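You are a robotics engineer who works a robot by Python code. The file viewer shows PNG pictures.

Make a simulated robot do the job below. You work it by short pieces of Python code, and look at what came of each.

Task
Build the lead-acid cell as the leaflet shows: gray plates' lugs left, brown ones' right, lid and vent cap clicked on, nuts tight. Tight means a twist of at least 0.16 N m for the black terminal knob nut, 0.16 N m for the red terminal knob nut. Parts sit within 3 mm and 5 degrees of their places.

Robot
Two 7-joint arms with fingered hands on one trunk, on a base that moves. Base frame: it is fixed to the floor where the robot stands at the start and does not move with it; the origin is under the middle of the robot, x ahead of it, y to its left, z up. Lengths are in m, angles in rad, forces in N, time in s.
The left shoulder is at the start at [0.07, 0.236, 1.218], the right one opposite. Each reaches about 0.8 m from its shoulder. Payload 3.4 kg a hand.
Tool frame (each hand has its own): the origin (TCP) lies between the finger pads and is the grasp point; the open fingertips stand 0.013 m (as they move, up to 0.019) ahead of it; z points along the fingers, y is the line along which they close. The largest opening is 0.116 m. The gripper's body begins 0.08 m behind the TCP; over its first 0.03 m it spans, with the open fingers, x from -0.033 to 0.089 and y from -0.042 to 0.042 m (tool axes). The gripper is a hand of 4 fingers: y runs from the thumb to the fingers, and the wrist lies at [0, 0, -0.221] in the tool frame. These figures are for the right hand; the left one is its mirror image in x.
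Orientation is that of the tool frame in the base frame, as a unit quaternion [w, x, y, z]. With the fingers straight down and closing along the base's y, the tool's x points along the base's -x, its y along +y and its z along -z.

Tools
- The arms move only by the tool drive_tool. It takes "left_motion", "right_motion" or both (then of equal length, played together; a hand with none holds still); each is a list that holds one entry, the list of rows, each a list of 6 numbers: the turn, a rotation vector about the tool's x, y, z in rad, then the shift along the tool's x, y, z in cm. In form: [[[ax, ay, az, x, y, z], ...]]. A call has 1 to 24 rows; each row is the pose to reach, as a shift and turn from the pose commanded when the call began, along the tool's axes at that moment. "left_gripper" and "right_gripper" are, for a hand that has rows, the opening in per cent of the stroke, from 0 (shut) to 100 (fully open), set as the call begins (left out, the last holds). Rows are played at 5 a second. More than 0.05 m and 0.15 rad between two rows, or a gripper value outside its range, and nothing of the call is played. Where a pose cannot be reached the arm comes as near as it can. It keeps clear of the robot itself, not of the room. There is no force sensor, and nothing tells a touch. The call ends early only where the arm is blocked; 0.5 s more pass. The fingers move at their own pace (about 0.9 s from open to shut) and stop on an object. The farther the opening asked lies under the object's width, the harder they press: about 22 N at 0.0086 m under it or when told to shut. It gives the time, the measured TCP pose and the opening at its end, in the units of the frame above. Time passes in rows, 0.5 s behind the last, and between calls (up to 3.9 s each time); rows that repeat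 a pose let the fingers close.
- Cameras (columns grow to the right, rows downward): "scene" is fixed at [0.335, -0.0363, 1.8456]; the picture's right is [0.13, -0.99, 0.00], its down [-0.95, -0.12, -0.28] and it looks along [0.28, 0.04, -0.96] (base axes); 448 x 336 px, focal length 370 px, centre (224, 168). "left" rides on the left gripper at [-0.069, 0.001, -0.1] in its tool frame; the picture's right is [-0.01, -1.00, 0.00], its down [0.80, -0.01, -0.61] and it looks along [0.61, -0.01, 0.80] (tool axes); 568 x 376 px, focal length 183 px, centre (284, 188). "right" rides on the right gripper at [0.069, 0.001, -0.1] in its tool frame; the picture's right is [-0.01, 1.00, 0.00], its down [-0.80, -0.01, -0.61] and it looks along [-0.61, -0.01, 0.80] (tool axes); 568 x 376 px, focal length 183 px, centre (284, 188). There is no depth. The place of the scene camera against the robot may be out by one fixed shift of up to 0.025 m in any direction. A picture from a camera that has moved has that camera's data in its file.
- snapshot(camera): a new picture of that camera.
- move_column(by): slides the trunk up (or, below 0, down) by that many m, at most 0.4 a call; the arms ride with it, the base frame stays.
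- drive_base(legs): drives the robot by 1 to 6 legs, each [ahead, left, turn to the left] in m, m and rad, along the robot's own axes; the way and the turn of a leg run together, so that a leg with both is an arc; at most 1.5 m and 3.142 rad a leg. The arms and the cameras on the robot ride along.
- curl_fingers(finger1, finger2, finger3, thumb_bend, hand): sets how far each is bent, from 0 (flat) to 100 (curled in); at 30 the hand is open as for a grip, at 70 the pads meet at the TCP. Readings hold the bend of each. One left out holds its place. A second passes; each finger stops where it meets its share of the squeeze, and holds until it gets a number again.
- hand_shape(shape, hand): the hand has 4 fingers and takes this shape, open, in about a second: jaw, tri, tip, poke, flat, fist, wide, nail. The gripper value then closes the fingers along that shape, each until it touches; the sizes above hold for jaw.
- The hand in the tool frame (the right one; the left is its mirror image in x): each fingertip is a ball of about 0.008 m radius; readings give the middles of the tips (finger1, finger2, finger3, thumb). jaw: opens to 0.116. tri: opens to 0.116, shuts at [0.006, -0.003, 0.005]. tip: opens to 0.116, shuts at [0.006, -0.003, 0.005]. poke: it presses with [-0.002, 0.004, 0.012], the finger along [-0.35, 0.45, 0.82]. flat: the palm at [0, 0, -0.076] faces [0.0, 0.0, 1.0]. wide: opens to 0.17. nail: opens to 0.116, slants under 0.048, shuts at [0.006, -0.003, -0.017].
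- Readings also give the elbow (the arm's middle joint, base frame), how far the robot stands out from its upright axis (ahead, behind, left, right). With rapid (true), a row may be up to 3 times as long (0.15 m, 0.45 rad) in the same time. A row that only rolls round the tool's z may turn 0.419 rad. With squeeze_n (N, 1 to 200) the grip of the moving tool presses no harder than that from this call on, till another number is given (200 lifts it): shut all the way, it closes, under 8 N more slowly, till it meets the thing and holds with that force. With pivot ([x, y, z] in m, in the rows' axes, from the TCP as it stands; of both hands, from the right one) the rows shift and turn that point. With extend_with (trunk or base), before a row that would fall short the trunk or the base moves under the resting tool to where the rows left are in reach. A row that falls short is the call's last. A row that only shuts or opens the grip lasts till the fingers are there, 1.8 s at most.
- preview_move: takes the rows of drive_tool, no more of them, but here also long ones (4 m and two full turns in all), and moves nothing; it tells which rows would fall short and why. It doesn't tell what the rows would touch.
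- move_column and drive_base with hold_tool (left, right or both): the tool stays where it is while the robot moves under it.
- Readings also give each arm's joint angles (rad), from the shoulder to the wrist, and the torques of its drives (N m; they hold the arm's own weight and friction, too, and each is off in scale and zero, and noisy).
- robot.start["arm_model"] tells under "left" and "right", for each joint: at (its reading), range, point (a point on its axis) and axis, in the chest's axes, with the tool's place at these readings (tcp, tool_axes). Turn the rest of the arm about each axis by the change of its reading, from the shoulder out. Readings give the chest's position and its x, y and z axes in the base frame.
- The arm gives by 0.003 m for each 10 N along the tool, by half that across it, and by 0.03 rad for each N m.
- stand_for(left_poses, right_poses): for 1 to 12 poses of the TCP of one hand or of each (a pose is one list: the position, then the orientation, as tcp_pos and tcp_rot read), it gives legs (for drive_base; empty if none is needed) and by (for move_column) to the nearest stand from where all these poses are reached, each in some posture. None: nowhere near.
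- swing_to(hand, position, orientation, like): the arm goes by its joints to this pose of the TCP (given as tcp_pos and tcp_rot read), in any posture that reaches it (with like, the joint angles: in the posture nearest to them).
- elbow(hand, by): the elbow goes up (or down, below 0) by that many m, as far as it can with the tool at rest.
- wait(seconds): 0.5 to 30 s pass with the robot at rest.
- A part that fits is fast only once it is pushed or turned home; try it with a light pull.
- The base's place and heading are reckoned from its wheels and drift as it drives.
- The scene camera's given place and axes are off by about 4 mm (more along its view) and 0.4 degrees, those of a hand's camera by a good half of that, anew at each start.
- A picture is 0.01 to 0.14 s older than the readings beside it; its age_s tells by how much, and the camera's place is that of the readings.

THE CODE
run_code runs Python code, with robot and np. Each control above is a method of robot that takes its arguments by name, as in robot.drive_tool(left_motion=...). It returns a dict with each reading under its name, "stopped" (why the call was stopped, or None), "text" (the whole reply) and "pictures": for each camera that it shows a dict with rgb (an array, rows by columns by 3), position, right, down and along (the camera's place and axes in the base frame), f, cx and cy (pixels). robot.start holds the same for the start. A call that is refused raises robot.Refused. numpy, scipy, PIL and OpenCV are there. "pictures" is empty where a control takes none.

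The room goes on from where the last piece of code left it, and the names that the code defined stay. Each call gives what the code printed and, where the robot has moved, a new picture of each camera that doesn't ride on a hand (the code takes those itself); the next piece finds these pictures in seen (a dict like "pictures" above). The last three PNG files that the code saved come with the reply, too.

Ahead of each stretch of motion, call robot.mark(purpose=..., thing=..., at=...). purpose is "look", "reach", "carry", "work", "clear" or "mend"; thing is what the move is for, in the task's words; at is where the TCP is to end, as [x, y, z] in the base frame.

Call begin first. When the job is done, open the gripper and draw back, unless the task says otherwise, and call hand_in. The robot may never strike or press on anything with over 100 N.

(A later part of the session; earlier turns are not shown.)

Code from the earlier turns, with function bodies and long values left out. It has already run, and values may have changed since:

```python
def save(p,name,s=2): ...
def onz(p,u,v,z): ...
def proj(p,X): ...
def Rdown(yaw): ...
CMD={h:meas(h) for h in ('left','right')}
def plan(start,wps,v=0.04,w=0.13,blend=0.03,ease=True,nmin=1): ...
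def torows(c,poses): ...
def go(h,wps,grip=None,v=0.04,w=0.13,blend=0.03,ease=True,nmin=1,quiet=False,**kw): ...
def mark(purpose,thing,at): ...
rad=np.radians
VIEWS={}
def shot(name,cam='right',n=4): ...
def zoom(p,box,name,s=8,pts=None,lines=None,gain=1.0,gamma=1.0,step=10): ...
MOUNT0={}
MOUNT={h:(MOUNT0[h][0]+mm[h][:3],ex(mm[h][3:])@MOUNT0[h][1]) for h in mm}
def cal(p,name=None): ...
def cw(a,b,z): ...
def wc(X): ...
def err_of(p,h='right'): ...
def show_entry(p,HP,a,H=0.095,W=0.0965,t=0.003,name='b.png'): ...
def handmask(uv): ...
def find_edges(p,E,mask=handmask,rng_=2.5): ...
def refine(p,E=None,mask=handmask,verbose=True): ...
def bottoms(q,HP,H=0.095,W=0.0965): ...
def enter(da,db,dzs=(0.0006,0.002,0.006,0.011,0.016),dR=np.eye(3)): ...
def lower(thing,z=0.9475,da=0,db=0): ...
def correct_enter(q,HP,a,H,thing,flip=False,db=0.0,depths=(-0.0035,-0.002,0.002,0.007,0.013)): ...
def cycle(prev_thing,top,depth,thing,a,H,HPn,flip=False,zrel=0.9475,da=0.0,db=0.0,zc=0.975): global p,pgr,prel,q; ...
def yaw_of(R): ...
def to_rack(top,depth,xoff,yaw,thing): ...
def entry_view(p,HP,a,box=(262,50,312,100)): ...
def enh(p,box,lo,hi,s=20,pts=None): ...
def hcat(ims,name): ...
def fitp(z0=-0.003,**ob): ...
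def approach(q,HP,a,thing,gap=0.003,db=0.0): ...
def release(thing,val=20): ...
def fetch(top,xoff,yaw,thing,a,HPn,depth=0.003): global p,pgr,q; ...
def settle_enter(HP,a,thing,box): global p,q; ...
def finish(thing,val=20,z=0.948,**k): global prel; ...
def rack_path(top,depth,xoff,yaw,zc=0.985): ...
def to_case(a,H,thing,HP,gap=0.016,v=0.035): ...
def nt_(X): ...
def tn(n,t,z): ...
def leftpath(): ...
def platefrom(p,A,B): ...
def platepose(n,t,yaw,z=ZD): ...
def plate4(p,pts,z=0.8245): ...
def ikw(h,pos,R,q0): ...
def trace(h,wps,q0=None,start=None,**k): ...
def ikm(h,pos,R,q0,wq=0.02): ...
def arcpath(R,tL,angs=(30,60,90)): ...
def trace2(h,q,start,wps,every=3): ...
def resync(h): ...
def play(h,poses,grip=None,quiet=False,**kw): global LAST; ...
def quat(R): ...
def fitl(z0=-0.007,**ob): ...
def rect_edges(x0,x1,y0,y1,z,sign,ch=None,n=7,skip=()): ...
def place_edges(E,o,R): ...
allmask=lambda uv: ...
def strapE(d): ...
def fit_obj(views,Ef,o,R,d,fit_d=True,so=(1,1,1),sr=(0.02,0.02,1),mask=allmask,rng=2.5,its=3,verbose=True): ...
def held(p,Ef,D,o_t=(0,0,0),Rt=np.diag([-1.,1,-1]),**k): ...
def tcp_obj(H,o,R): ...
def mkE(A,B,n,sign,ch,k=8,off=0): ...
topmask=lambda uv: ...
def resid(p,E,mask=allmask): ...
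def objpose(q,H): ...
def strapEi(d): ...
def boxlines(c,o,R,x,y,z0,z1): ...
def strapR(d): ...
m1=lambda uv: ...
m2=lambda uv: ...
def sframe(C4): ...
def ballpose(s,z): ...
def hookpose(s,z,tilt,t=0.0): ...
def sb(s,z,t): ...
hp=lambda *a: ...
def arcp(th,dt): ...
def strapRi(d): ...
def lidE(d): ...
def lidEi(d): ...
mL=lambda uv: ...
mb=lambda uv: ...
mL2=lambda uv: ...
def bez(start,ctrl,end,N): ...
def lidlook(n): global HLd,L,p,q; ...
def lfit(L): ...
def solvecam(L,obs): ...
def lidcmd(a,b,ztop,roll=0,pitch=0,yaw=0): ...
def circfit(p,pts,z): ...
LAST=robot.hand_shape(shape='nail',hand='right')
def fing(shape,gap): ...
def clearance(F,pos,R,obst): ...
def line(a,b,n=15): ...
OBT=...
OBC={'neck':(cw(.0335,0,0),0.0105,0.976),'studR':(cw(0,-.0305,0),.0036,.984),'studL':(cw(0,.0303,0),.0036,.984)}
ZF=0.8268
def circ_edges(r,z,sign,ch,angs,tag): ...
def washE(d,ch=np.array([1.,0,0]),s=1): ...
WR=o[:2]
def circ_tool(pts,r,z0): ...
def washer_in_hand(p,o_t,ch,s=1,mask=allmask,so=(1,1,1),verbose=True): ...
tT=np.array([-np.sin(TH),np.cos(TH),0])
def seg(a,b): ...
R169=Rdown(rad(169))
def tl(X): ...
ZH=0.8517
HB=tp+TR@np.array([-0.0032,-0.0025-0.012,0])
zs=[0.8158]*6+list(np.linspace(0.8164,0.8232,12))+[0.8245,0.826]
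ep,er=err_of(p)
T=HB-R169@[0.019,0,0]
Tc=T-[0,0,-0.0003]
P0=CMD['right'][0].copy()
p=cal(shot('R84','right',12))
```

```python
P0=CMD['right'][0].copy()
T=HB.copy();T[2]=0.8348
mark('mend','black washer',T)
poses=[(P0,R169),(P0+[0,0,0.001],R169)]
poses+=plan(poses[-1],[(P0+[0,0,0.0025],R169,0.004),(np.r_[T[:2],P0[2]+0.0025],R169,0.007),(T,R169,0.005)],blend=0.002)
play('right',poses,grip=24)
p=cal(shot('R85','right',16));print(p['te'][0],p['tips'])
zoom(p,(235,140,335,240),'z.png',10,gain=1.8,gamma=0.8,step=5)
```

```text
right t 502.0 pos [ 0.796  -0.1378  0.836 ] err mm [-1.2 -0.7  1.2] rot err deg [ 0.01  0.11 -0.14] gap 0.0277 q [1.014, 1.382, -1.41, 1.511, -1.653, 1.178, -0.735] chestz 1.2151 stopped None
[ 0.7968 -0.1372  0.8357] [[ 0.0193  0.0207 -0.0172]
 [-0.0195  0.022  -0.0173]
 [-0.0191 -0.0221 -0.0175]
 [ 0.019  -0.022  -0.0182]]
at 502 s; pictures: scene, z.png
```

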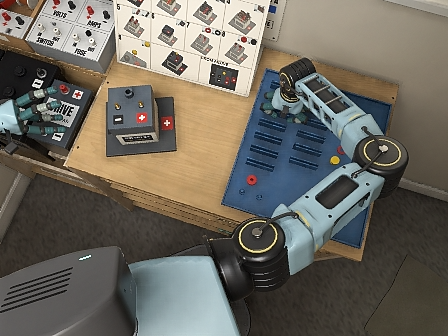

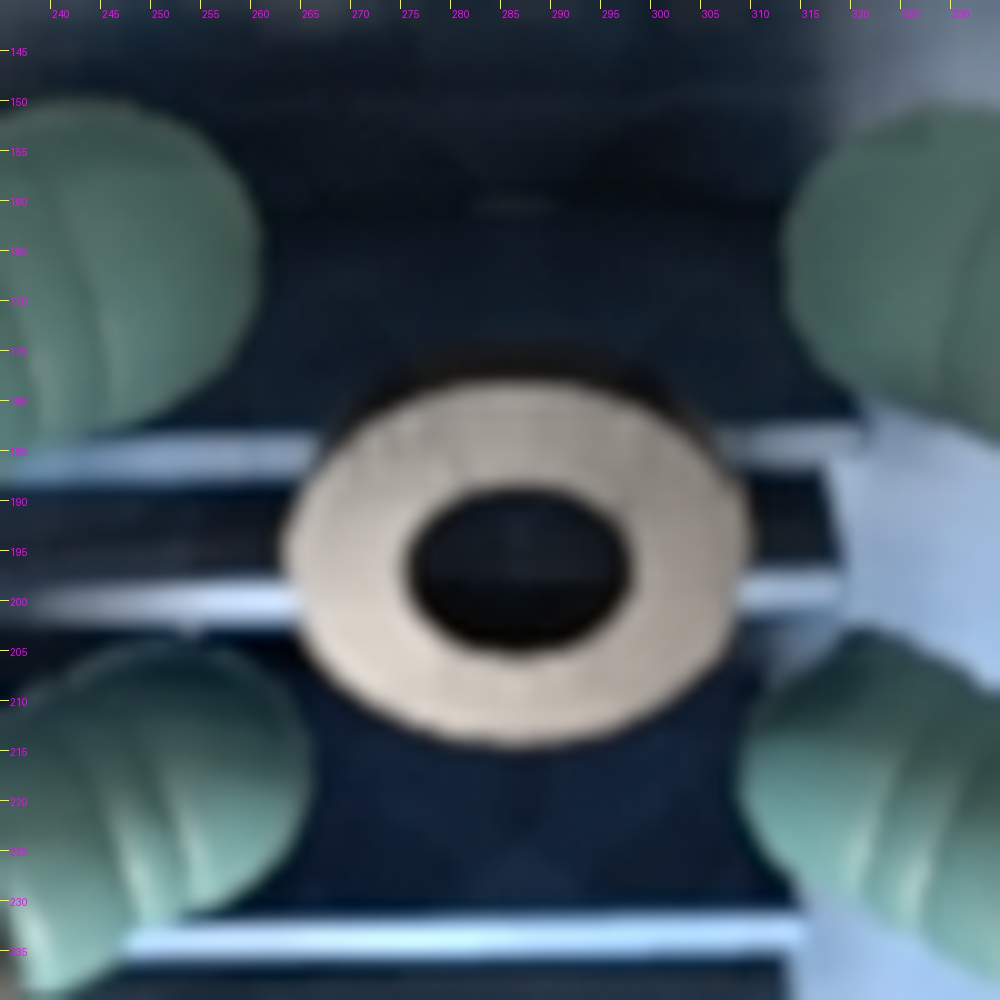

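```python
tp,TR=p['te']
ch=np.array([1.,0,0])
def wfit(p,o,d=(0.0125,0.0065),fit_d=False,so=(1,1,1),sr=(0.01,0.01,1e-4),ch=ch,s=1,mask=allmask):
    oo,RR,dd=fit_obj([p],lambda d:washE(d,ch,s),o,np.eye(3),d,fit_d=fit_d,so=so,sr=sr,mask=mask)
    tp,TR=p['te'];print('   tool',np.round((oo-tp)@TR*1e3,2));return oo,RR,dd
o0=onz(p,286.6,196.7,0.855)
wfit(p,o0)
wfit(p,o0,fit_d=True,so=(1,1,1e-6))
for z in (0.8505,0.8517,0.853):
    print(z,[tl(onz(p,u,v,z))[0] for u,v in((258,183.3),(258,202.5),(280,231.6))],tl(onz(p,280,231.6,z))[2])
# tip circles
lines=[]
for t in p['tips']:
    C=tp+TR@t;dv=C-np.array(p['position']);dv/=np.linalg.norm(dv);e1=np.cross(dv,[0,0,1]);e1/=np.linalg.norm(e1);e2=np.cross(dv,e1)
    lines.append([proj(p,C+0.00803*(e1*np.cos(a)+e2*np.sin(a))) for a in np.linspace(0,6.3,40)])
zoom(p,(225,90,345,245),'z.png',7,gain=1.8,gamma=0.8,step=5,lines=lines)
```

```text
n 41 o [ 0.7994 -0.1371  0.8596] rot [ 0.34  0.18 -0.  ] dims [12.5  6.5] rms 0.42
   tool [  2.37  -0.61 -23.85]
n 41 o [ 0.7955 -0.1364  0.855 ] rot [ 0.36  0.1  -0.  ] dims [13.34  6.54] rms 0.18
   tool [ -1.48  -0.55 -19.25]
0.8505 [np.float64(5.5), np.float64(-9.3), np.float64(-37.1)] -14.7
0.8517 [np.float64(6.3), np.float64(-8.2), np.float64(-35.6)] -15.9
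0.853 [np.float64(7.3), np.float64(-7.0), np.float64(-34.0)] -17.2
at 502 s; pictures: z.png
```

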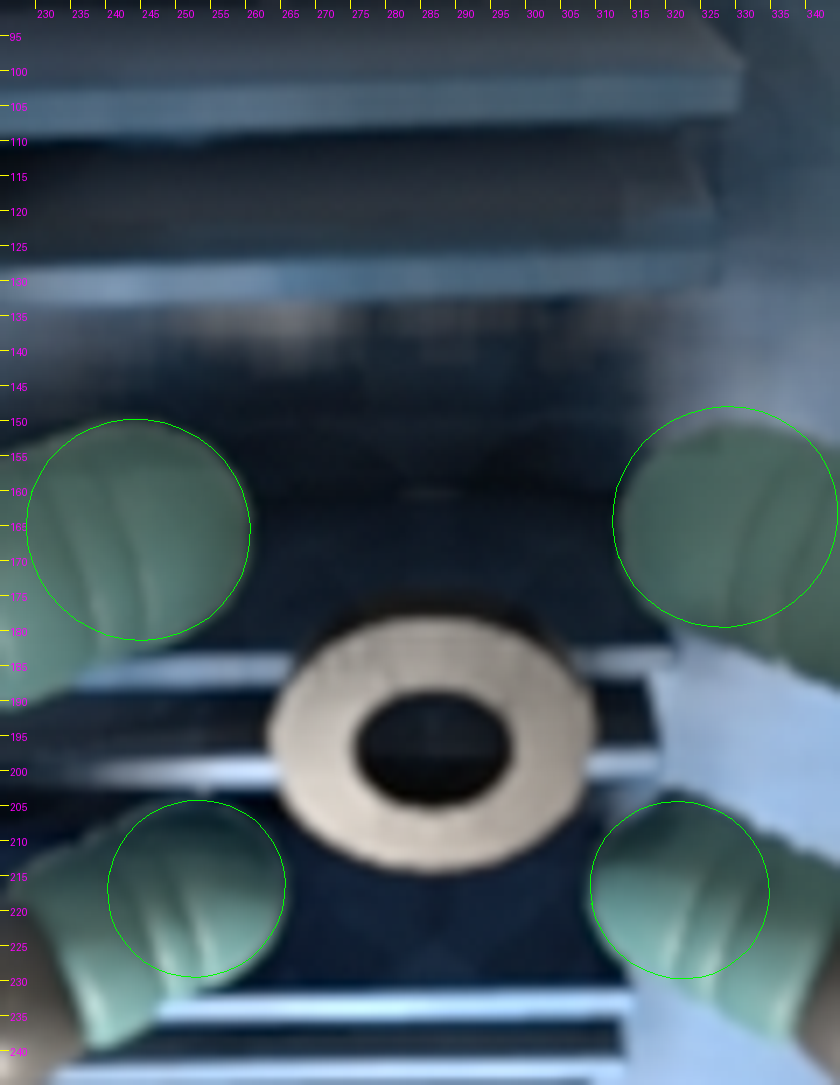

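```python
print(MOUNT['right'][0],MOUNT0['right'][0])
def nofing(p,U):
    return True
for k,uv in (('R72',None),('R73',(287.5,158))):
    q=cal(VIEWS[k]);print(k,q['te'][0])
    o=np.array([0.6447,-0.3363,0])+Rdown(rad(68))@[0.019,0,0];o[2]=ZF+0.0035
    if uv:o=onz(q,*uv,ZF+0.0035)
    wfit(q,o,d=(0.013,0.0065),fit_d=True,so=(1,1,1e-6))
for z in (0.8505,0.8517,0.853):
    print(z,[tl(onz(p,u,v,z))[0] for u,v in((290,101.6),(290,132),(258,183.3),(258,202.5),(280,231.6))])
hcat([enh(VIEWS['R72'],(245,100,325,170),0,150,8),enh(VIEWS['R73'],(245,120,325,190),0,150,8)],'z.png')
```

```text
[ 0.0668 -0.001  -0.0998] [ 0.0683  0.0009 -0.1002]
R72 [ 0.6443 -0.3389  0.8471]
n 19 o [ 0.6381 -0.3553  0.8303] rot [-0.07 -0.05 -0.  ] dims [12.62  6.78] rms 0.16
   tool [17.41 -0.25 16.93]
R73 [ 0.6459 -0.3368  0.8185]
n 26 o [ 0.6386 -0.3548  0.8303] rot [-0.25  0.03  0.  ] dims [12.83  6.8 ] rms 0.19
   tool [ 19.38   0.07 -11.84]
0.8505 [np.float64(48.6), np.float64(35.3), np.float64(5.5), np.float64(-9.3), np.float64(-37.1)]
0.8517 [np.float64(48.9), np.float64(35.8), np.float64(6.3), np.float64(-8.2), np.float64(-35.6)]
0.853 [np.float64(49.1), np.float64(36.3), np.float64(7.3), np.float64(-7.0), np.float64(-34.0)]
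at 502 s; pictures: z.png
```

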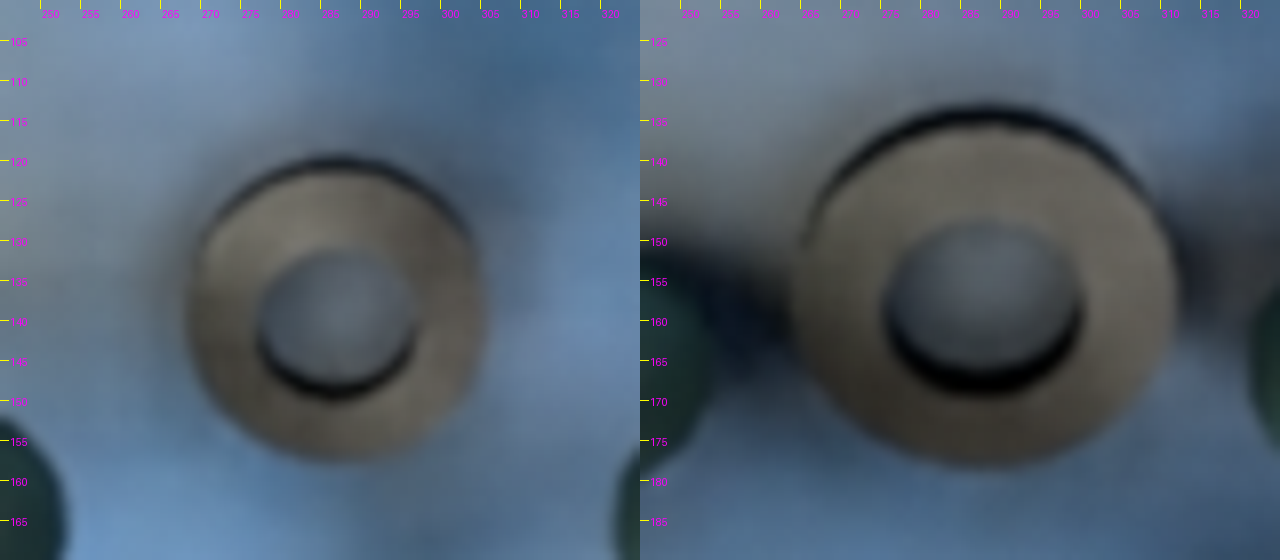

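```python
P0=CMD['right'][0].copy()+R169@[-0.0006,0,0.0007]
mark('mend','black washer',P0+[0,0,0.006])
play('right',[(P0,R169)]*7,grip=0,squeeze_n=5)
p=cal(shot('R86','right',16));print(p['te'][0],p['tips'])
zoom(p,(245,140,330,240),'z.png',10,gain=1.8,gamma=0.8,step=5)
```

```text
right t 504.4 pos [ 0.7957 -0.1379  0.835 ] err mm [-0.9 -1.   0.9] rot err deg [ 0.01  0.11 -0.14] gap 0.0 q [1.011, 1.382, -1.41, 1.513, -1.655, 1.175, -0.733] chestz 1.2151 stopped None
[ 0.7963 -0.1372  0.8351] [[ 0.0187  0.006  -0.0171]
 [-0.0186  0.0058 -0.0181]
 [-0.0199 -0.0067 -0.0173]
 [ 0.0183 -0.0047 -0.0172]]
at 504 s; pictures: scene, z.png
```

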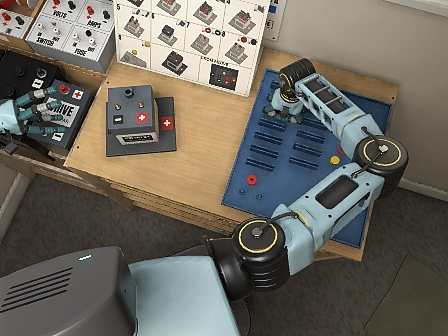

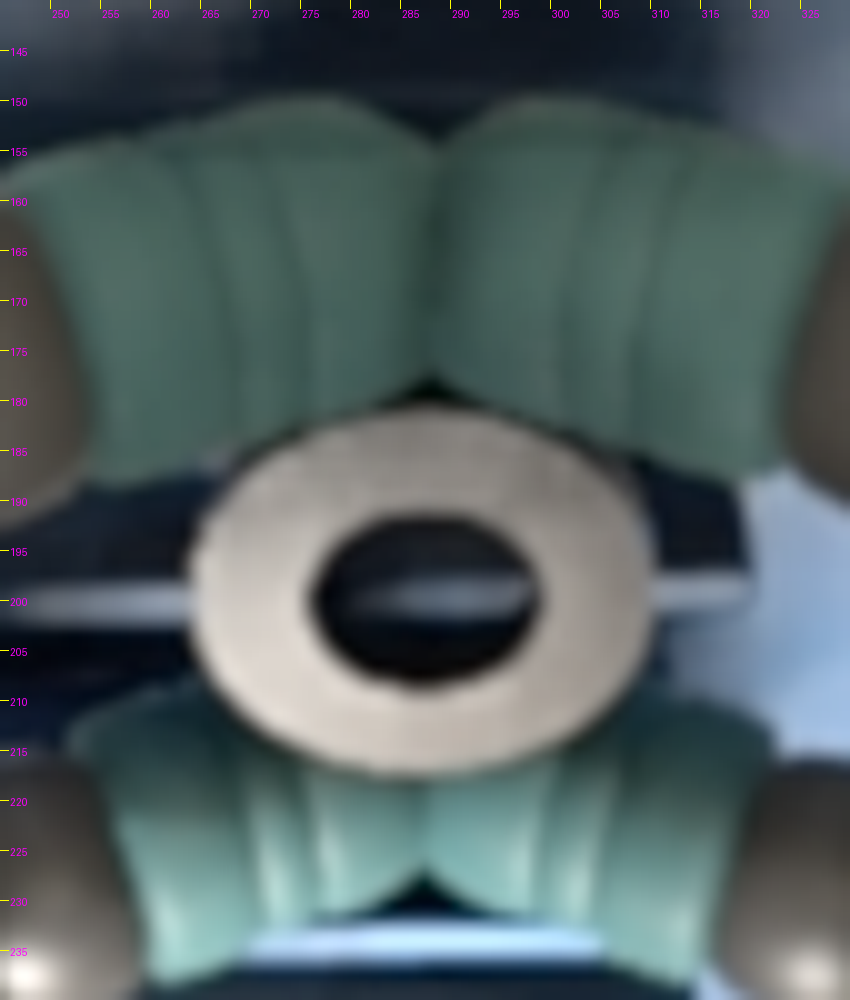

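```python
tp,TR=p['te']
q=cal(VIEWS['R85'])
wfit(q,onz(q,286.6,196.7,0.8557),d=(0.01325,0.0065),so=(1,1,1),sr=(0.2,0.2,1e-4))
wfit(p,onz(p,287.2,199.7,0.857),d=(0.01325,0.0065),so=(1,1,1),sr=(0.2,0.2,1e-4))
wfit(p,onz(p,287.2,199.7,0.857),d=(0.01325,0.0065),so=(1,1,1))
print(LAST['right_bend'],LAST['right_finger_gap'])
```

```text
n 41 o [ 0.7959 -0.1365  0.8554] rot [0.72 0.18 0.  ] dims [13.25  6.5 ] rms 0.18
   tool [ -1.1   -0.54 -19.69]
n 42 o [ 0.7945 -0.1366  0.8564] rot [1.04 1.   0.  ] dims [13.25  6.5 ] rms 0.19
   tool [ -1.92  -0.21 -21.33]
n 42 o [ 0.7947 -0.1366  0.8567] rot [0.53 0.51 0.  ] dims [13.25  6.5 ] rms 0.19
   tool [ -1.7   -0.22 -21.6 ]
[76.0, 76.0, 76.0, 56.0] 0.0
at 504 s; pictures: none, as the robot has not moved
```

```python
P0=CMD['right'][0].copy()
SL=cw(0.0002,0.0303,0.9835);SR=cw(0.0003,-0.0305,0.9835)
mark('carry','black washer',SL-[0,0,0.012])
go('right',[(P0+[0,0,0.025],R169,0.007)])
p=cal(shot('R87','right',12));print(p['te'][0],p['tips'])
wfit(p,p['te'][0]+p['te'][1]@[-0.0018,0,-0.0215],d=(0.01325,0.0065),sr=(0.2,0.2,1e-4))
zoom(p,(245,140,330,240),'z.png',8,gain=1.5,gamma=0.8,step=5)
```

```text
right t 506.1 pos [ 0.7969 -0.1377  0.8593] err mm [ 0.3 -0.8  0.2] rot err deg [ 0.01  0.11 -0.14] gap 0.0 q [1.042, 1.417, -1.381, 1.555, -1.648, 1.234, -0.728] chestz 1.2151 stopped None
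[ 0.7969 -0.1363  0.8593] [[ 0.0187  0.006  -0.0171]
 [-0.0186  0.0058 -0.0181]
 [-0.0199 -0.0067 -0.0173]
 [ 0.0183 -0.0047 -0.0172]]
n 41 o [ 0.7947 -0.1356  0.8802] rot [ 0.75  1.56 -0.  ] dims [13.25  6.5 ] rms 0.25
   tool [ -2.3   -0.27 -20.9 ]
at 506 s; pictures: scene, z.png
```

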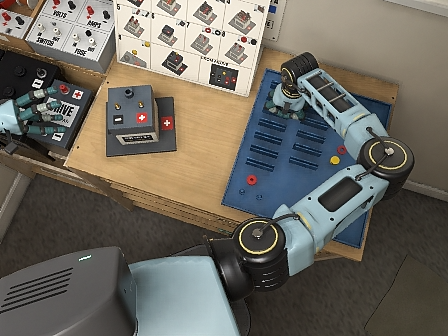

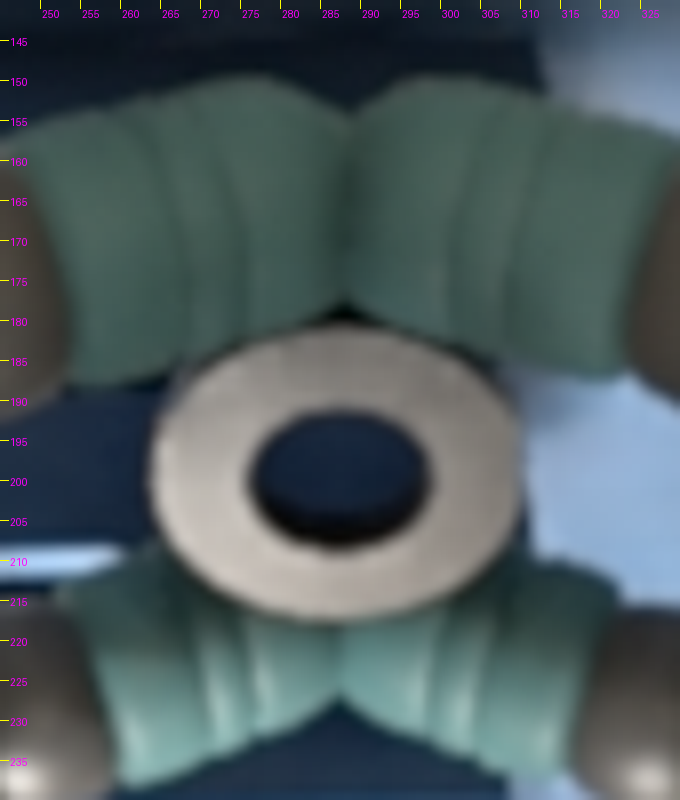

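```python
R150=Rdown(rad(150))
T=SL.copy();T[2]=0.9725
P0=CMD['right'][0]
poses=bez(CMD['right'],[P0+[-0.03,0.02,0.07],[0.72,0.10,1.03],T+[0,-0.005,0.065]],(T,R150),24)
print(max(np.linalg.norm(np.diff([p[0] for p in poses],axis=0),axis=1)))
print([ (round(wc(x[0])[1],3),round(x[0][2],3)) for x in poses[10:]])
print([clearance(fing('nail',0),x[0],x[1],OBC)[0] for x in poses[12:]])
print(robot.preview_move(right_motion=[torows(CMD['right'],poses)])['text'])
```

```text
0.03309857994156834
[(np.float64(-0.235), np.float64(0.975)), (np.float64(-0.204), np.float64(0.985)), (np.float64(-0.172), np.float64(0.994)), (np.float64(-0.14), np.float64(1.001)), (np.float64(-0.109), np.float64(1.006)), (np.float64(-0.08), np.float64(1.009)), (np.float64(-0.052), np.float64(1.01)), (np.float64(-0.028), np.float64(1.009)), (np.float64(-0.006), np.float64(1.005)), (np.float64(0.011), np.float64(0.998)), (np.float64(0.023), np.float64(0.99)), (np.float64(0.028), np.float64(0.981)), (np.float64(0.03), np.float64(0.975)), (np.float64(0.03), np.float64(0.972))]
[np.float64(92.1), np.float64(72.5), np.float64(59.3), np.float64(46.5), np.float64(38.2), np.float64(35.6), np.float64(30.6), np.float64(24.7), np.float64(17.7), np.float64(13.0), np.float64(10.6), np.float64(9.9)]
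every row is in reach
right fingertips at the last pose, as now bent (base frame): [[0.712, 0.284, 0.988], [0.679, 0.303, 0.989], [0.685, 0.314, 0.989], [0.718, 0.294, 0.988]]
at 506 s; pictures: scene
```

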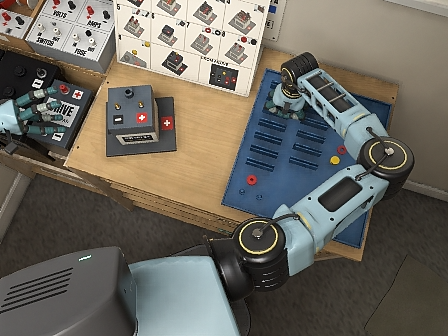

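```python
play('right',poses)
p=cal(shot('R88','right',12));print(p['te'][0],err_of(p))
wfit(p,p['te'][0]+p['te'][1]@[-0.0018,0,-0.0215],d=(0.01325,0.0065),sr=(0.2,0.2,1e-4))
Ll=cal(shot('L88','left',8))
save(p,'r.png',2)
hcat([enh(p,(235,130,335,240),0,200,7,pts=[proj(p,SL),proj(p,SL-[0,0,0.0205])]),enh(Ll,(205,45,305,135),0,220,8,pts=[proj(Ll,SL)])],'z.png')
```

```text
right t 511.9 pos [0.6984 0.2997 0.9706] err mm [ 0.2  1.1 -1.9] rot err deg [0.03 0.11 0.09] gap 0.0 q [1.365, 0.272, -1.328, 1.216, -1.826, 1.672, 0.365] chestz 1.2192 stopped None
[0.6996 0.2998 0.9709] (array([ 0.0013,  0.0012, -0.0016]), array([0.0006, 0.0015, 0.0001]))
n 26 o [0.6994 0.3002 0.9941] rot [-0.83 -2.26 -0.  ] dims [13.25  6.5 ] rms 0.38
   tool [ -0.39  -0.26 -23.23]
at 512 s; pictures: scene, r.png, z.png
```

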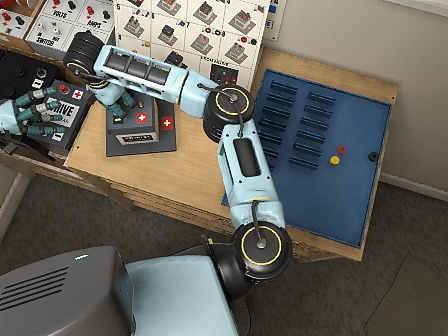

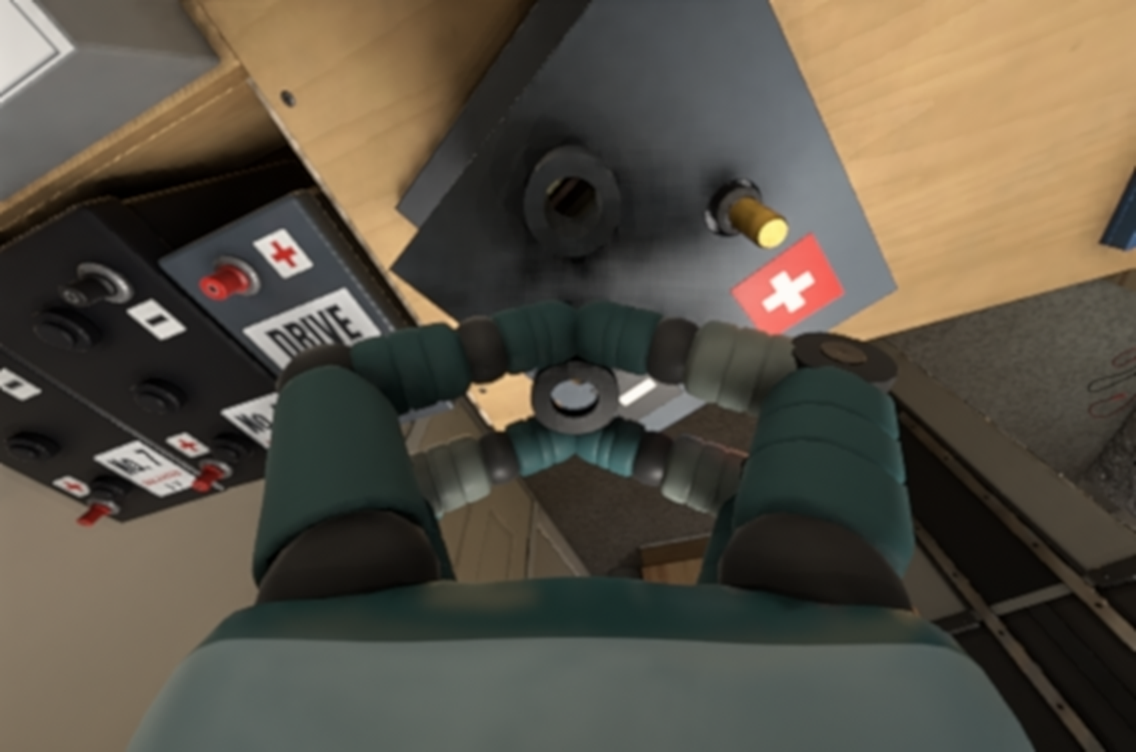

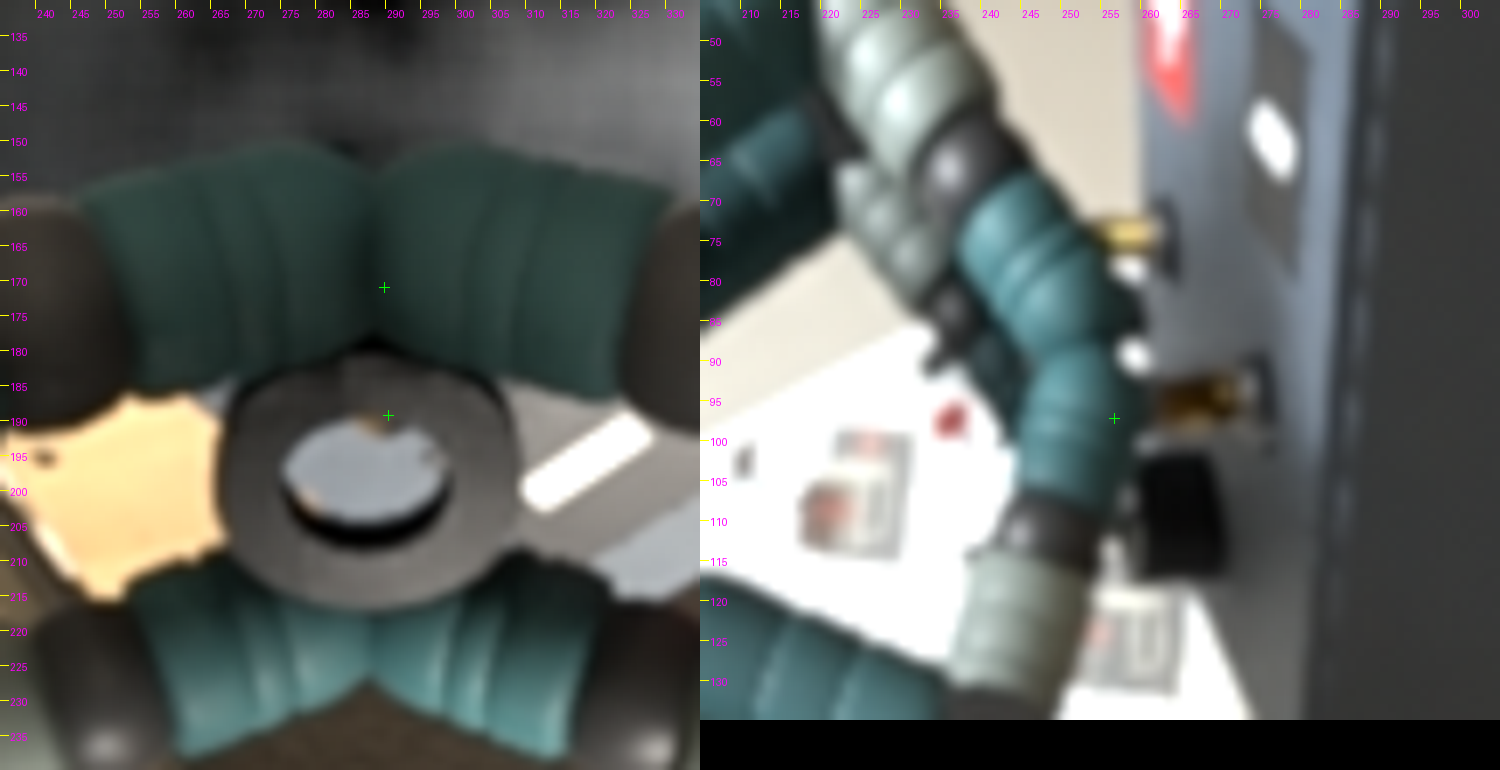

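```python
tp,TR=p['te']
NK=cw(0.0335,0,0.976)
def ring(p,C,r): return [proj(p,np.array(C)+r*np.array([np.cos(a),np.sin(a),0])) for a in np.linspace(0,6.3,40)]
zoom(p,(250,60,410,215),'z.png',7,gain=1.5,gamma=0.8,step=5,lines=[ring(p,NK,0.0105),ring(p,NK,0.006),ring(p,SR,0.0035),ring(p,SL,0.0035),ring(p,SR-[0,0,0.0205],0.006)])
print('stud pred',tl(SL),'obs',tl(onz(p,288.7,188,0.9835)),'SR',tl(SR),tl(onz(p,385.5,116.3,0.9835)))
```

```text
stud pred [ -0.6   1.7 -12.6] obs [  0.4   0.6 -12.6] SR [ 41.3  45.8 -12.7] [ 41.6  44.6 -12.7]
at 512 s; pictures: z.png
```

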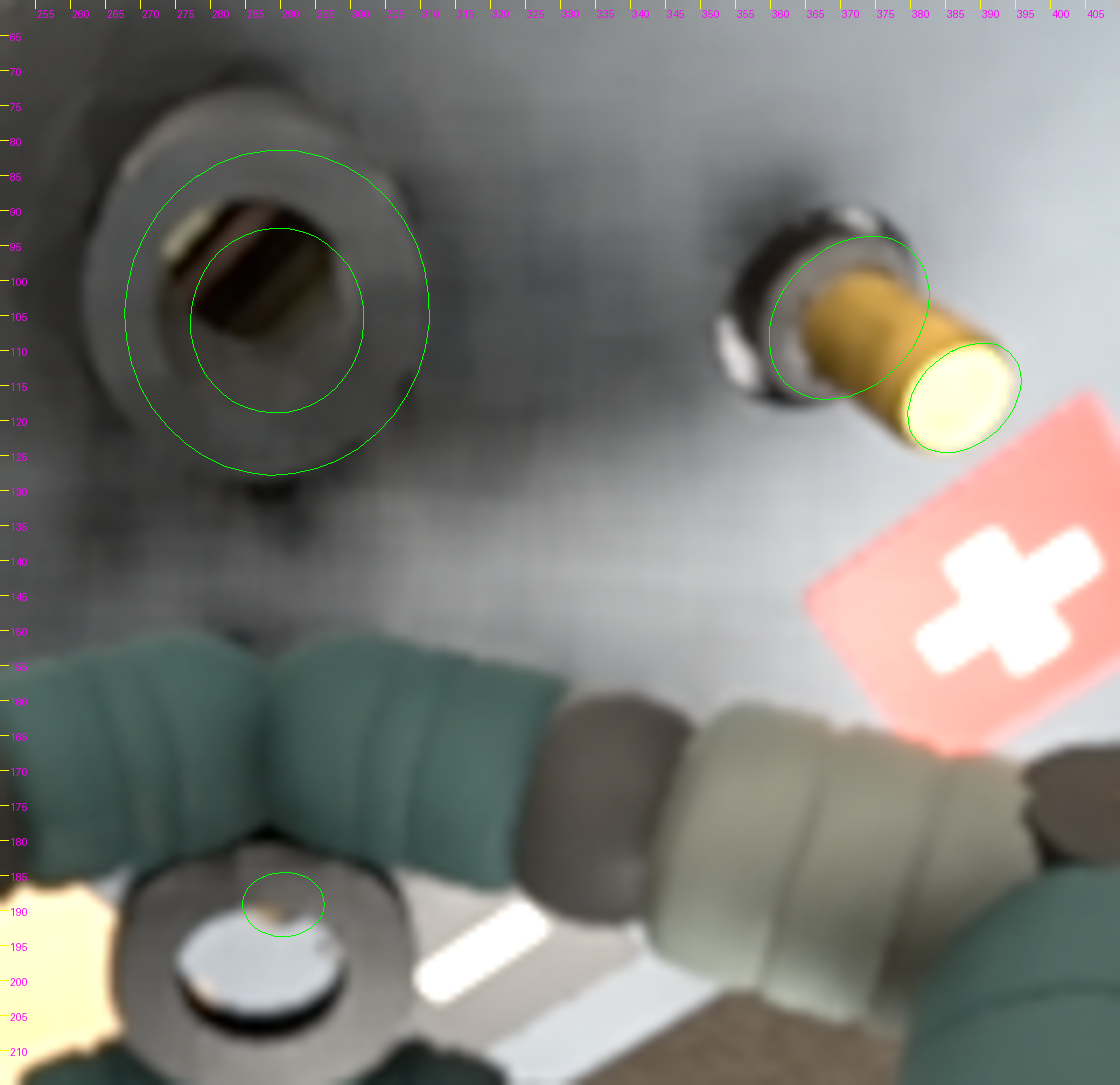

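```python
P0=CMD['right'][0].copy();d=R150@[0.0003,0.0008,0]
T=P0+d;T[2]=0.9555
mark('carry','black washer',T)
go('right',[(T,R150,0.005)])
p=cal(shot('R89','right',8));print(p['te'][0],err_of(p));tp,TR=p['te']
Ll=cal(shot('L89','left',8))
hcat([enh(p,(245,150,330,240),0,200,8),enh(Ll,(225,55,295,135),0,220,9)],'z.png')
```

```text
right t 513.3 pos [0.6971 0.2979 0.9546] err mm [-1.   0.1 -0.9] rot err deg [-0.08  0.14  0.09] gap 0.0 q [1.339, 0.278, -1.342, 1.218, -1.84, 1.642, 0.365] chestz 1.2192 stopped None
[0.698  0.2979 0.9545] (array([-0.0002,  0.0001, -0.001 ]), array([-0.0009,  0.0015,  0.0005]))
at 513 s; pictures: scene, z.png
```

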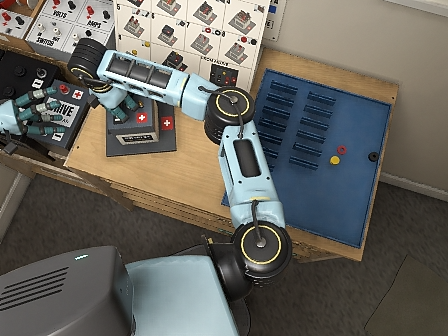

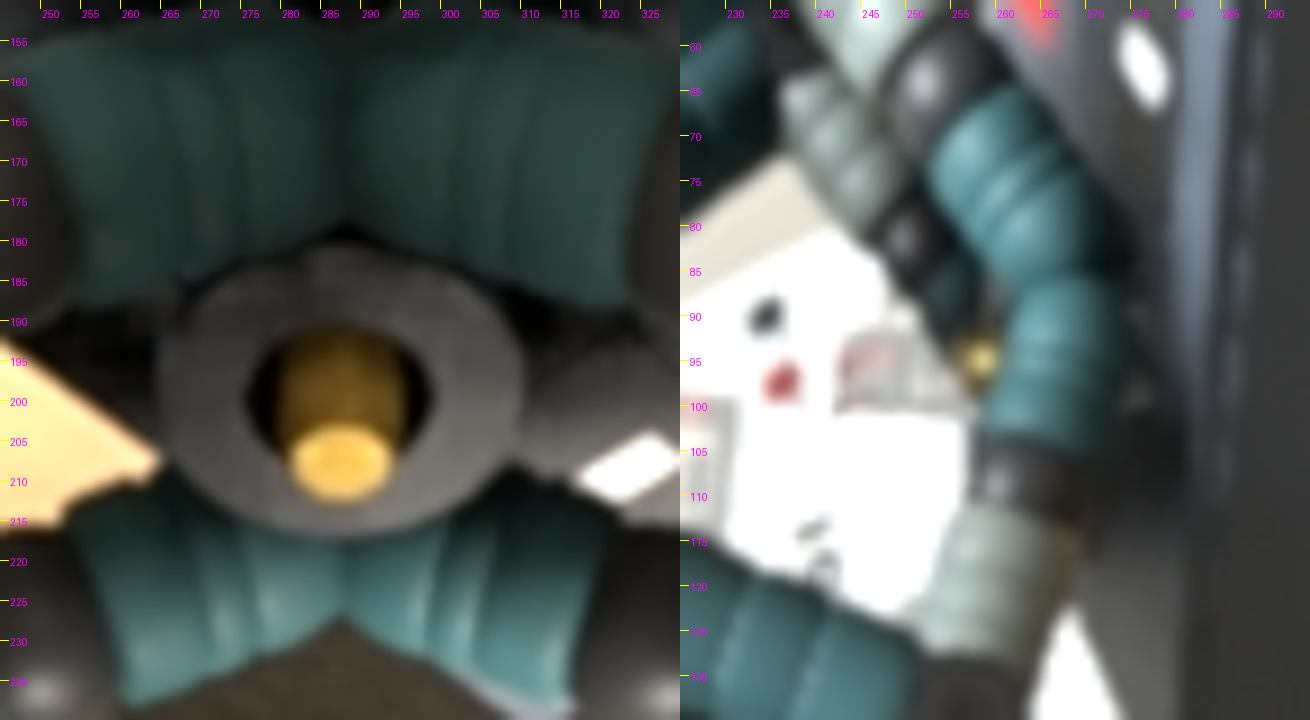

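```python
o=tl(onz(p,287.6,207.7,0.9835));print(o)
mark('clear','black washer',CMD['right'][0])
if abs(o[0])<1.0:
    play('right',[CMD['right']],grip=14)
    p=cal(shot('R90','right',8));tp,TR=p['te']
    Ll=cal(shot('L90','left',8))
    hcat([enh(p,(245,140,330,230),0,160,8),enh(Ll,(225,55,295,135),0,200,9)],'z.png')
```

```text
[ -0.2  -0.2 -29. ]
right t 514.3 pos [0.6972 0.2979 0.9546] err mm [-0.9  0.1 -0.9] rot err deg [-0.08  0.14  0.09] gap 0.0166 q [1.339, 0.278, -1.342, 1.218, -1.84, 1.642, 0.365] chestz 1.2192 stopped None
at 514 s; pictures: scene, z.png
```

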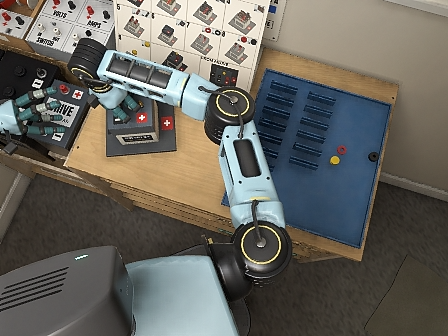

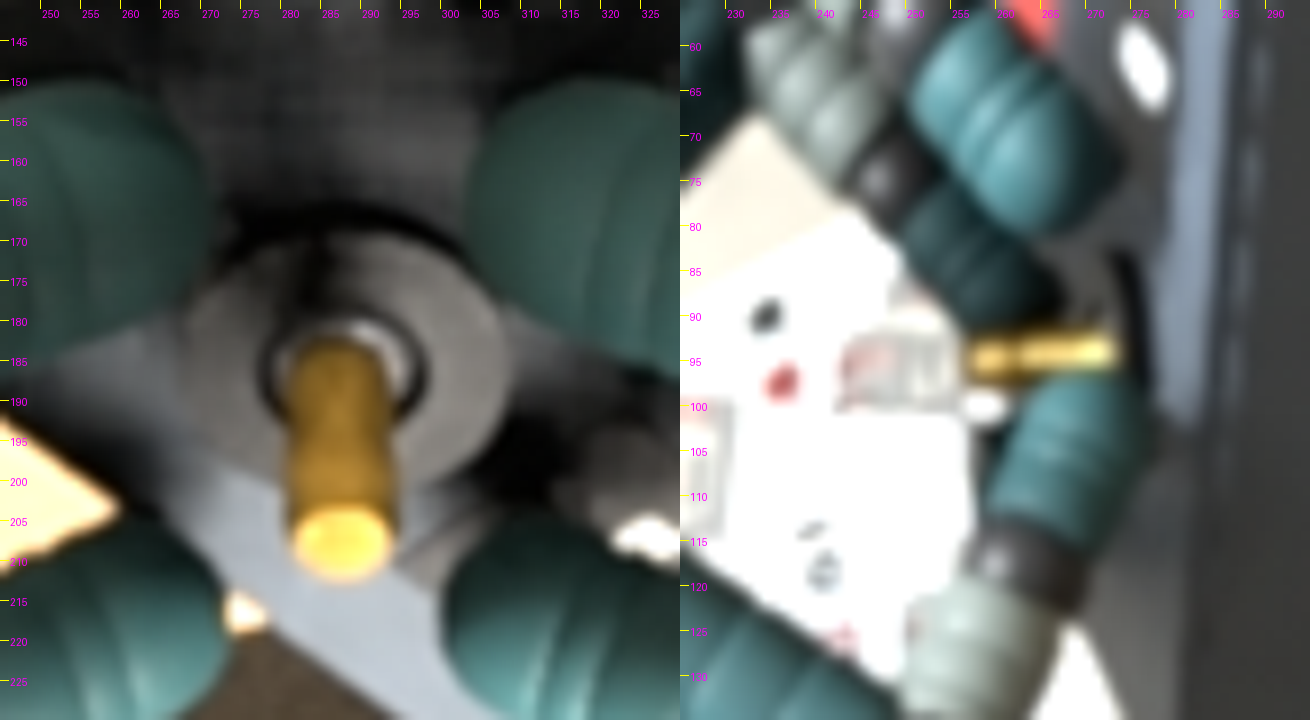

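```python
S=shot('S91','scene',8);Sc=cal(S)
hcat([enh(S,(295,110,385,180),0,220,12)],'z.png')
for k,(a,b) in {0:((290.3,158.3),(317.7,166.6)),1:((294.2,144.5),(321.5,152.5)),2:((298,131),(325,139)),3:((301.3,118.3),(328.7,126))}.items():
    A,B=onz(Sc,*a,ZH),onz(Sc,*b,ZH);OBT['h%d'%k]=(seg(A-0.004*tT,B+0.004*tT),0.006,ZH);print(k,A,B)
print(onz(Sc,341.6,149.9,ZF+0.0035))
for yaw in range(60,240,6):
    R=Rdown(rad(yaw));o=[]
    for sx in (0.019,-0.019):
        pos=np.r_[WR[:2],0]-R@[sx,0,0];pos[2]=0.8187
        o.append(min(clearance(fing('nail',g),pos,R,OBT) for g in (32,14,-4)))
    print(yaw,[(float(a),b) for a,b in o])
```

```text
0 [ 0.6614 -0.1693  0.8517] [ 0.6481 -0.2468  0.8517]
1 [ 0.7037 -0.1766  0.8517] [ 0.6909 -0.2545  0.8517]
2 [ 0.746  -0.1838  0.8517] [ 0.7326 -0.2617  0.8517]
3 [ 0.7865 -0.1899  0.8517] [ 0.7739 -0.2697  0.8517]
[ 0.7149 -0.3163  0.8303]
60 [(-8.4, 'cap'), (-8.4, 'cap')]
66 [(-8.4, 'cap'), (-8.4, 'cap')]
72 [(-8.4, 'cap'), (-8.4, 'cap')]
78 [(-8.2, 'cap'), (-8.2, 'cap')]
84 [(-4.6, 'cap'), (-4.6, 'cap')]
90 [(-2.2, 'cap'), (-0.6, 'cap')]
96 [(-6.1, 'cap'), (3.3, 'cap')]
102 [(-8.4, 'cap'), (6.8, 'cap')]
108 [(-8.4, 'cap'), (10.2, 'cap')]
114 [(-8.4, 'cap'), (9.9, 'h3')]
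120 [(-9.1, 'h2'), (5.8, 'h3')]
126 [(-9.1, 'h2'), (3.4, 'h3')]
132 [(-8.4, 'cap'), (3.1, 'h3')]
138 [(-8.4, 'cap'), (4.9, 'h3')]
144 [(-8.3, 'cap'), (4.2, 'h2')]
150 [(-8.2, 'cap'), (-0.5, 'h2')]
156 [(-8.2, 'cap'), (-3.9, 'h2')]
162 [(-8.3, 'cap'), (-5.1, 'h2')]
168 [(-8.4, 'cap'), (-4.2, 'h2')]
174 [(-8.4, 'cap'), (-1.0, 'h2')]
180 [(-8.4, 'cap'), (3.5, 'h2')]
186 [(-8.4, 'cap'), (-0.9, 'h2')]
192 [(-8.4, 'cap'), (-5.9, 'h2')]
198 [(-8.4, 'cap'), (-9.1, 'h2')]
204 [(-8.4, 'cap'), (-9.1, 'h2')]
210 [(-5.5, 'cap'), (-7.8, 'h2')]
216 [(-1.6, 'cap'), (-4.4, 'h2')]
222 [(-5.2, 'cap'), (-5.2, 'cap')]
228 [(-8.4, 'cap'), (-8.4, 'cap')]
234 [(-8.4, 'cap'), (-8.4, 'cap')]
at 514 s; pictures: z.png
```

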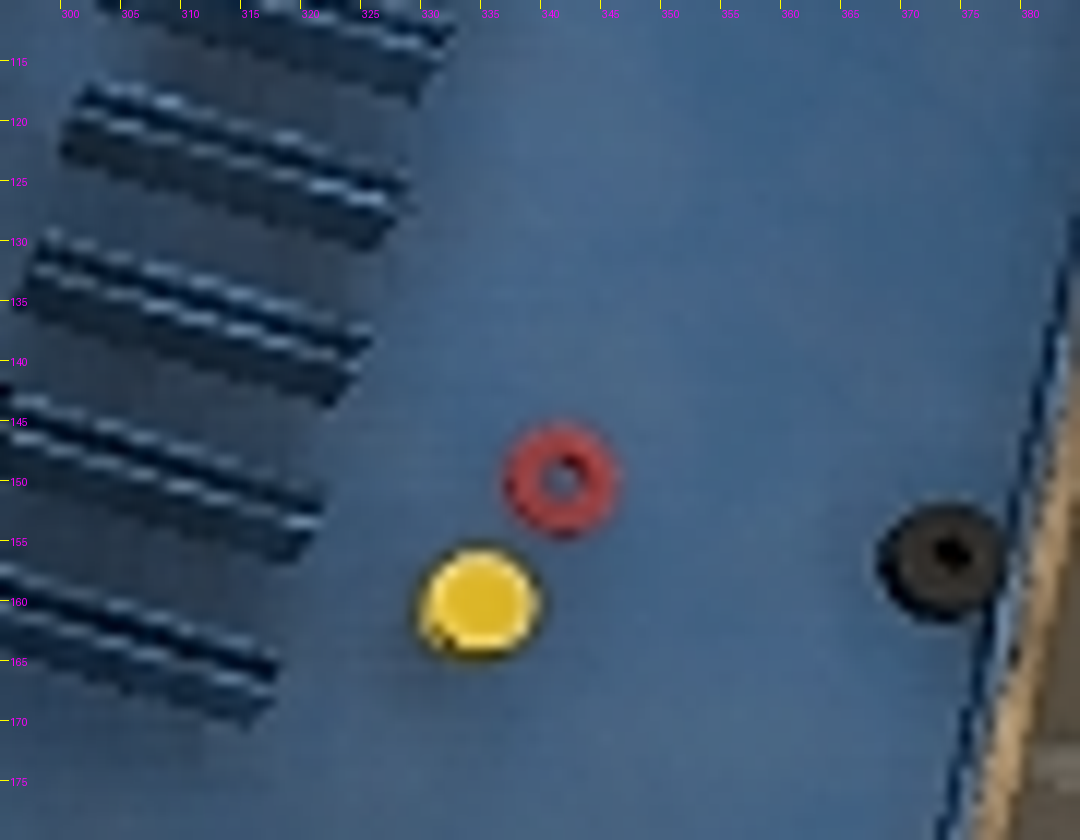

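```python
OBC['neck']=(cw(0.034,0.0,0)[:2],0.012,0.976)
print(clearance(fing('nail',34),CMD['right'][0],R150,{k:v for k,v in OBC.items() if k!='studL'}))
R180=Rdown(rad(180.5));WR=np.array([0.7150,-0.3156,ZF])
PA=WR+R180@[0.019,0,0];PA[2]=0.852
P0=CMD['right'][0]
poses=bez(CMD['right'],[P0+[0,0,0.10],[0.70,0.12,1.06],[0.72,-0.25,0.98],PA+[0,0,0.07]],(PA,R180),24)
print(max(np.linalg.norm(np.diff([p[0] for p in poses],axis=0),axis=1)))
print([ (round(float(wc(x[0])[1]),3),round(float(x[0][2]),3)) for x in poses[:12]])
print([float(clearance(fing('nail',34),x[0],x[1],OBC)[0]) for x in poses[:12]])
print(robot.preview_move(right_motion=[torows(CMD['right'],poses)])['text'])
```

```text
(np.float64(10.0), 'studR')
0.04617266215360245
[(0.029, 0.959), (0.028, 0.967), (0.024, 0.981), (0.011, 0.997), (-0.011, 1.01), (-0.039, 1.019), (-0.073, 1.024), (-0.11, 1.026), (-0.151, 1.025), (-0.194, 1.021), (-0.238, 1.015), (-0.283, 1.008)]
[10.6, 12.5, 16.7, 23.9, 36.6, 46.1, 53.2, 71.1, 90.6, 116.7, 150.8, 189.2]
every row is in reach
right fingertips at the last pose, as now bent (base frame): [[0.752, -0.331, 0.87], [0.714, -0.332, 0.871], [0.713, -0.3, 0.87], [0.751, -0.299, 0.87]]
at 514 s; pictures: scene
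```

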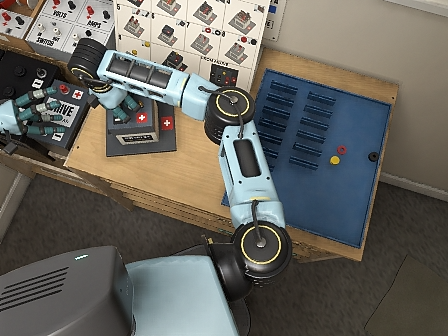

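```python
mark('reach','red washer',PA)
play('right',poses,grip=29)
p=cal(shot('R92','right',8));tp,TR=p['te'];print(err_of(p),p['tips'])
save(p,'r.png',2)
Ll=cal(shot('L92','left',8))
hcat([enh(p,(245,140,330,230),0,160,8),enh(Ll,(225,55,295,135),0,200,9)],'z.png')
```

```text
right t 520.2 pos [ 0.7323 -0.3163  0.8532] err mm [-1.7 -0.9  1.2] rot err deg [-0.12  0.11 -0.39] gap 0.0329 q [0.988, 1.798, -1.583, 1.538, -1.401, 1.0, -1.377] chestz 1.2167 stopped None
(array([-0.0012, -0.0002,  0.0007]), array([-0.0008,  0.0025, -0.0081])) [[ 0.0194  0.025  -0.0171]
 [-0.0189  0.0246 -0.0179]
 [-0.0198 -0.0237 -0.0171]
 [ 0.0183 -0.0243 -0.0169]]
at 520 s; pictures: scene, r.png, z.png
```

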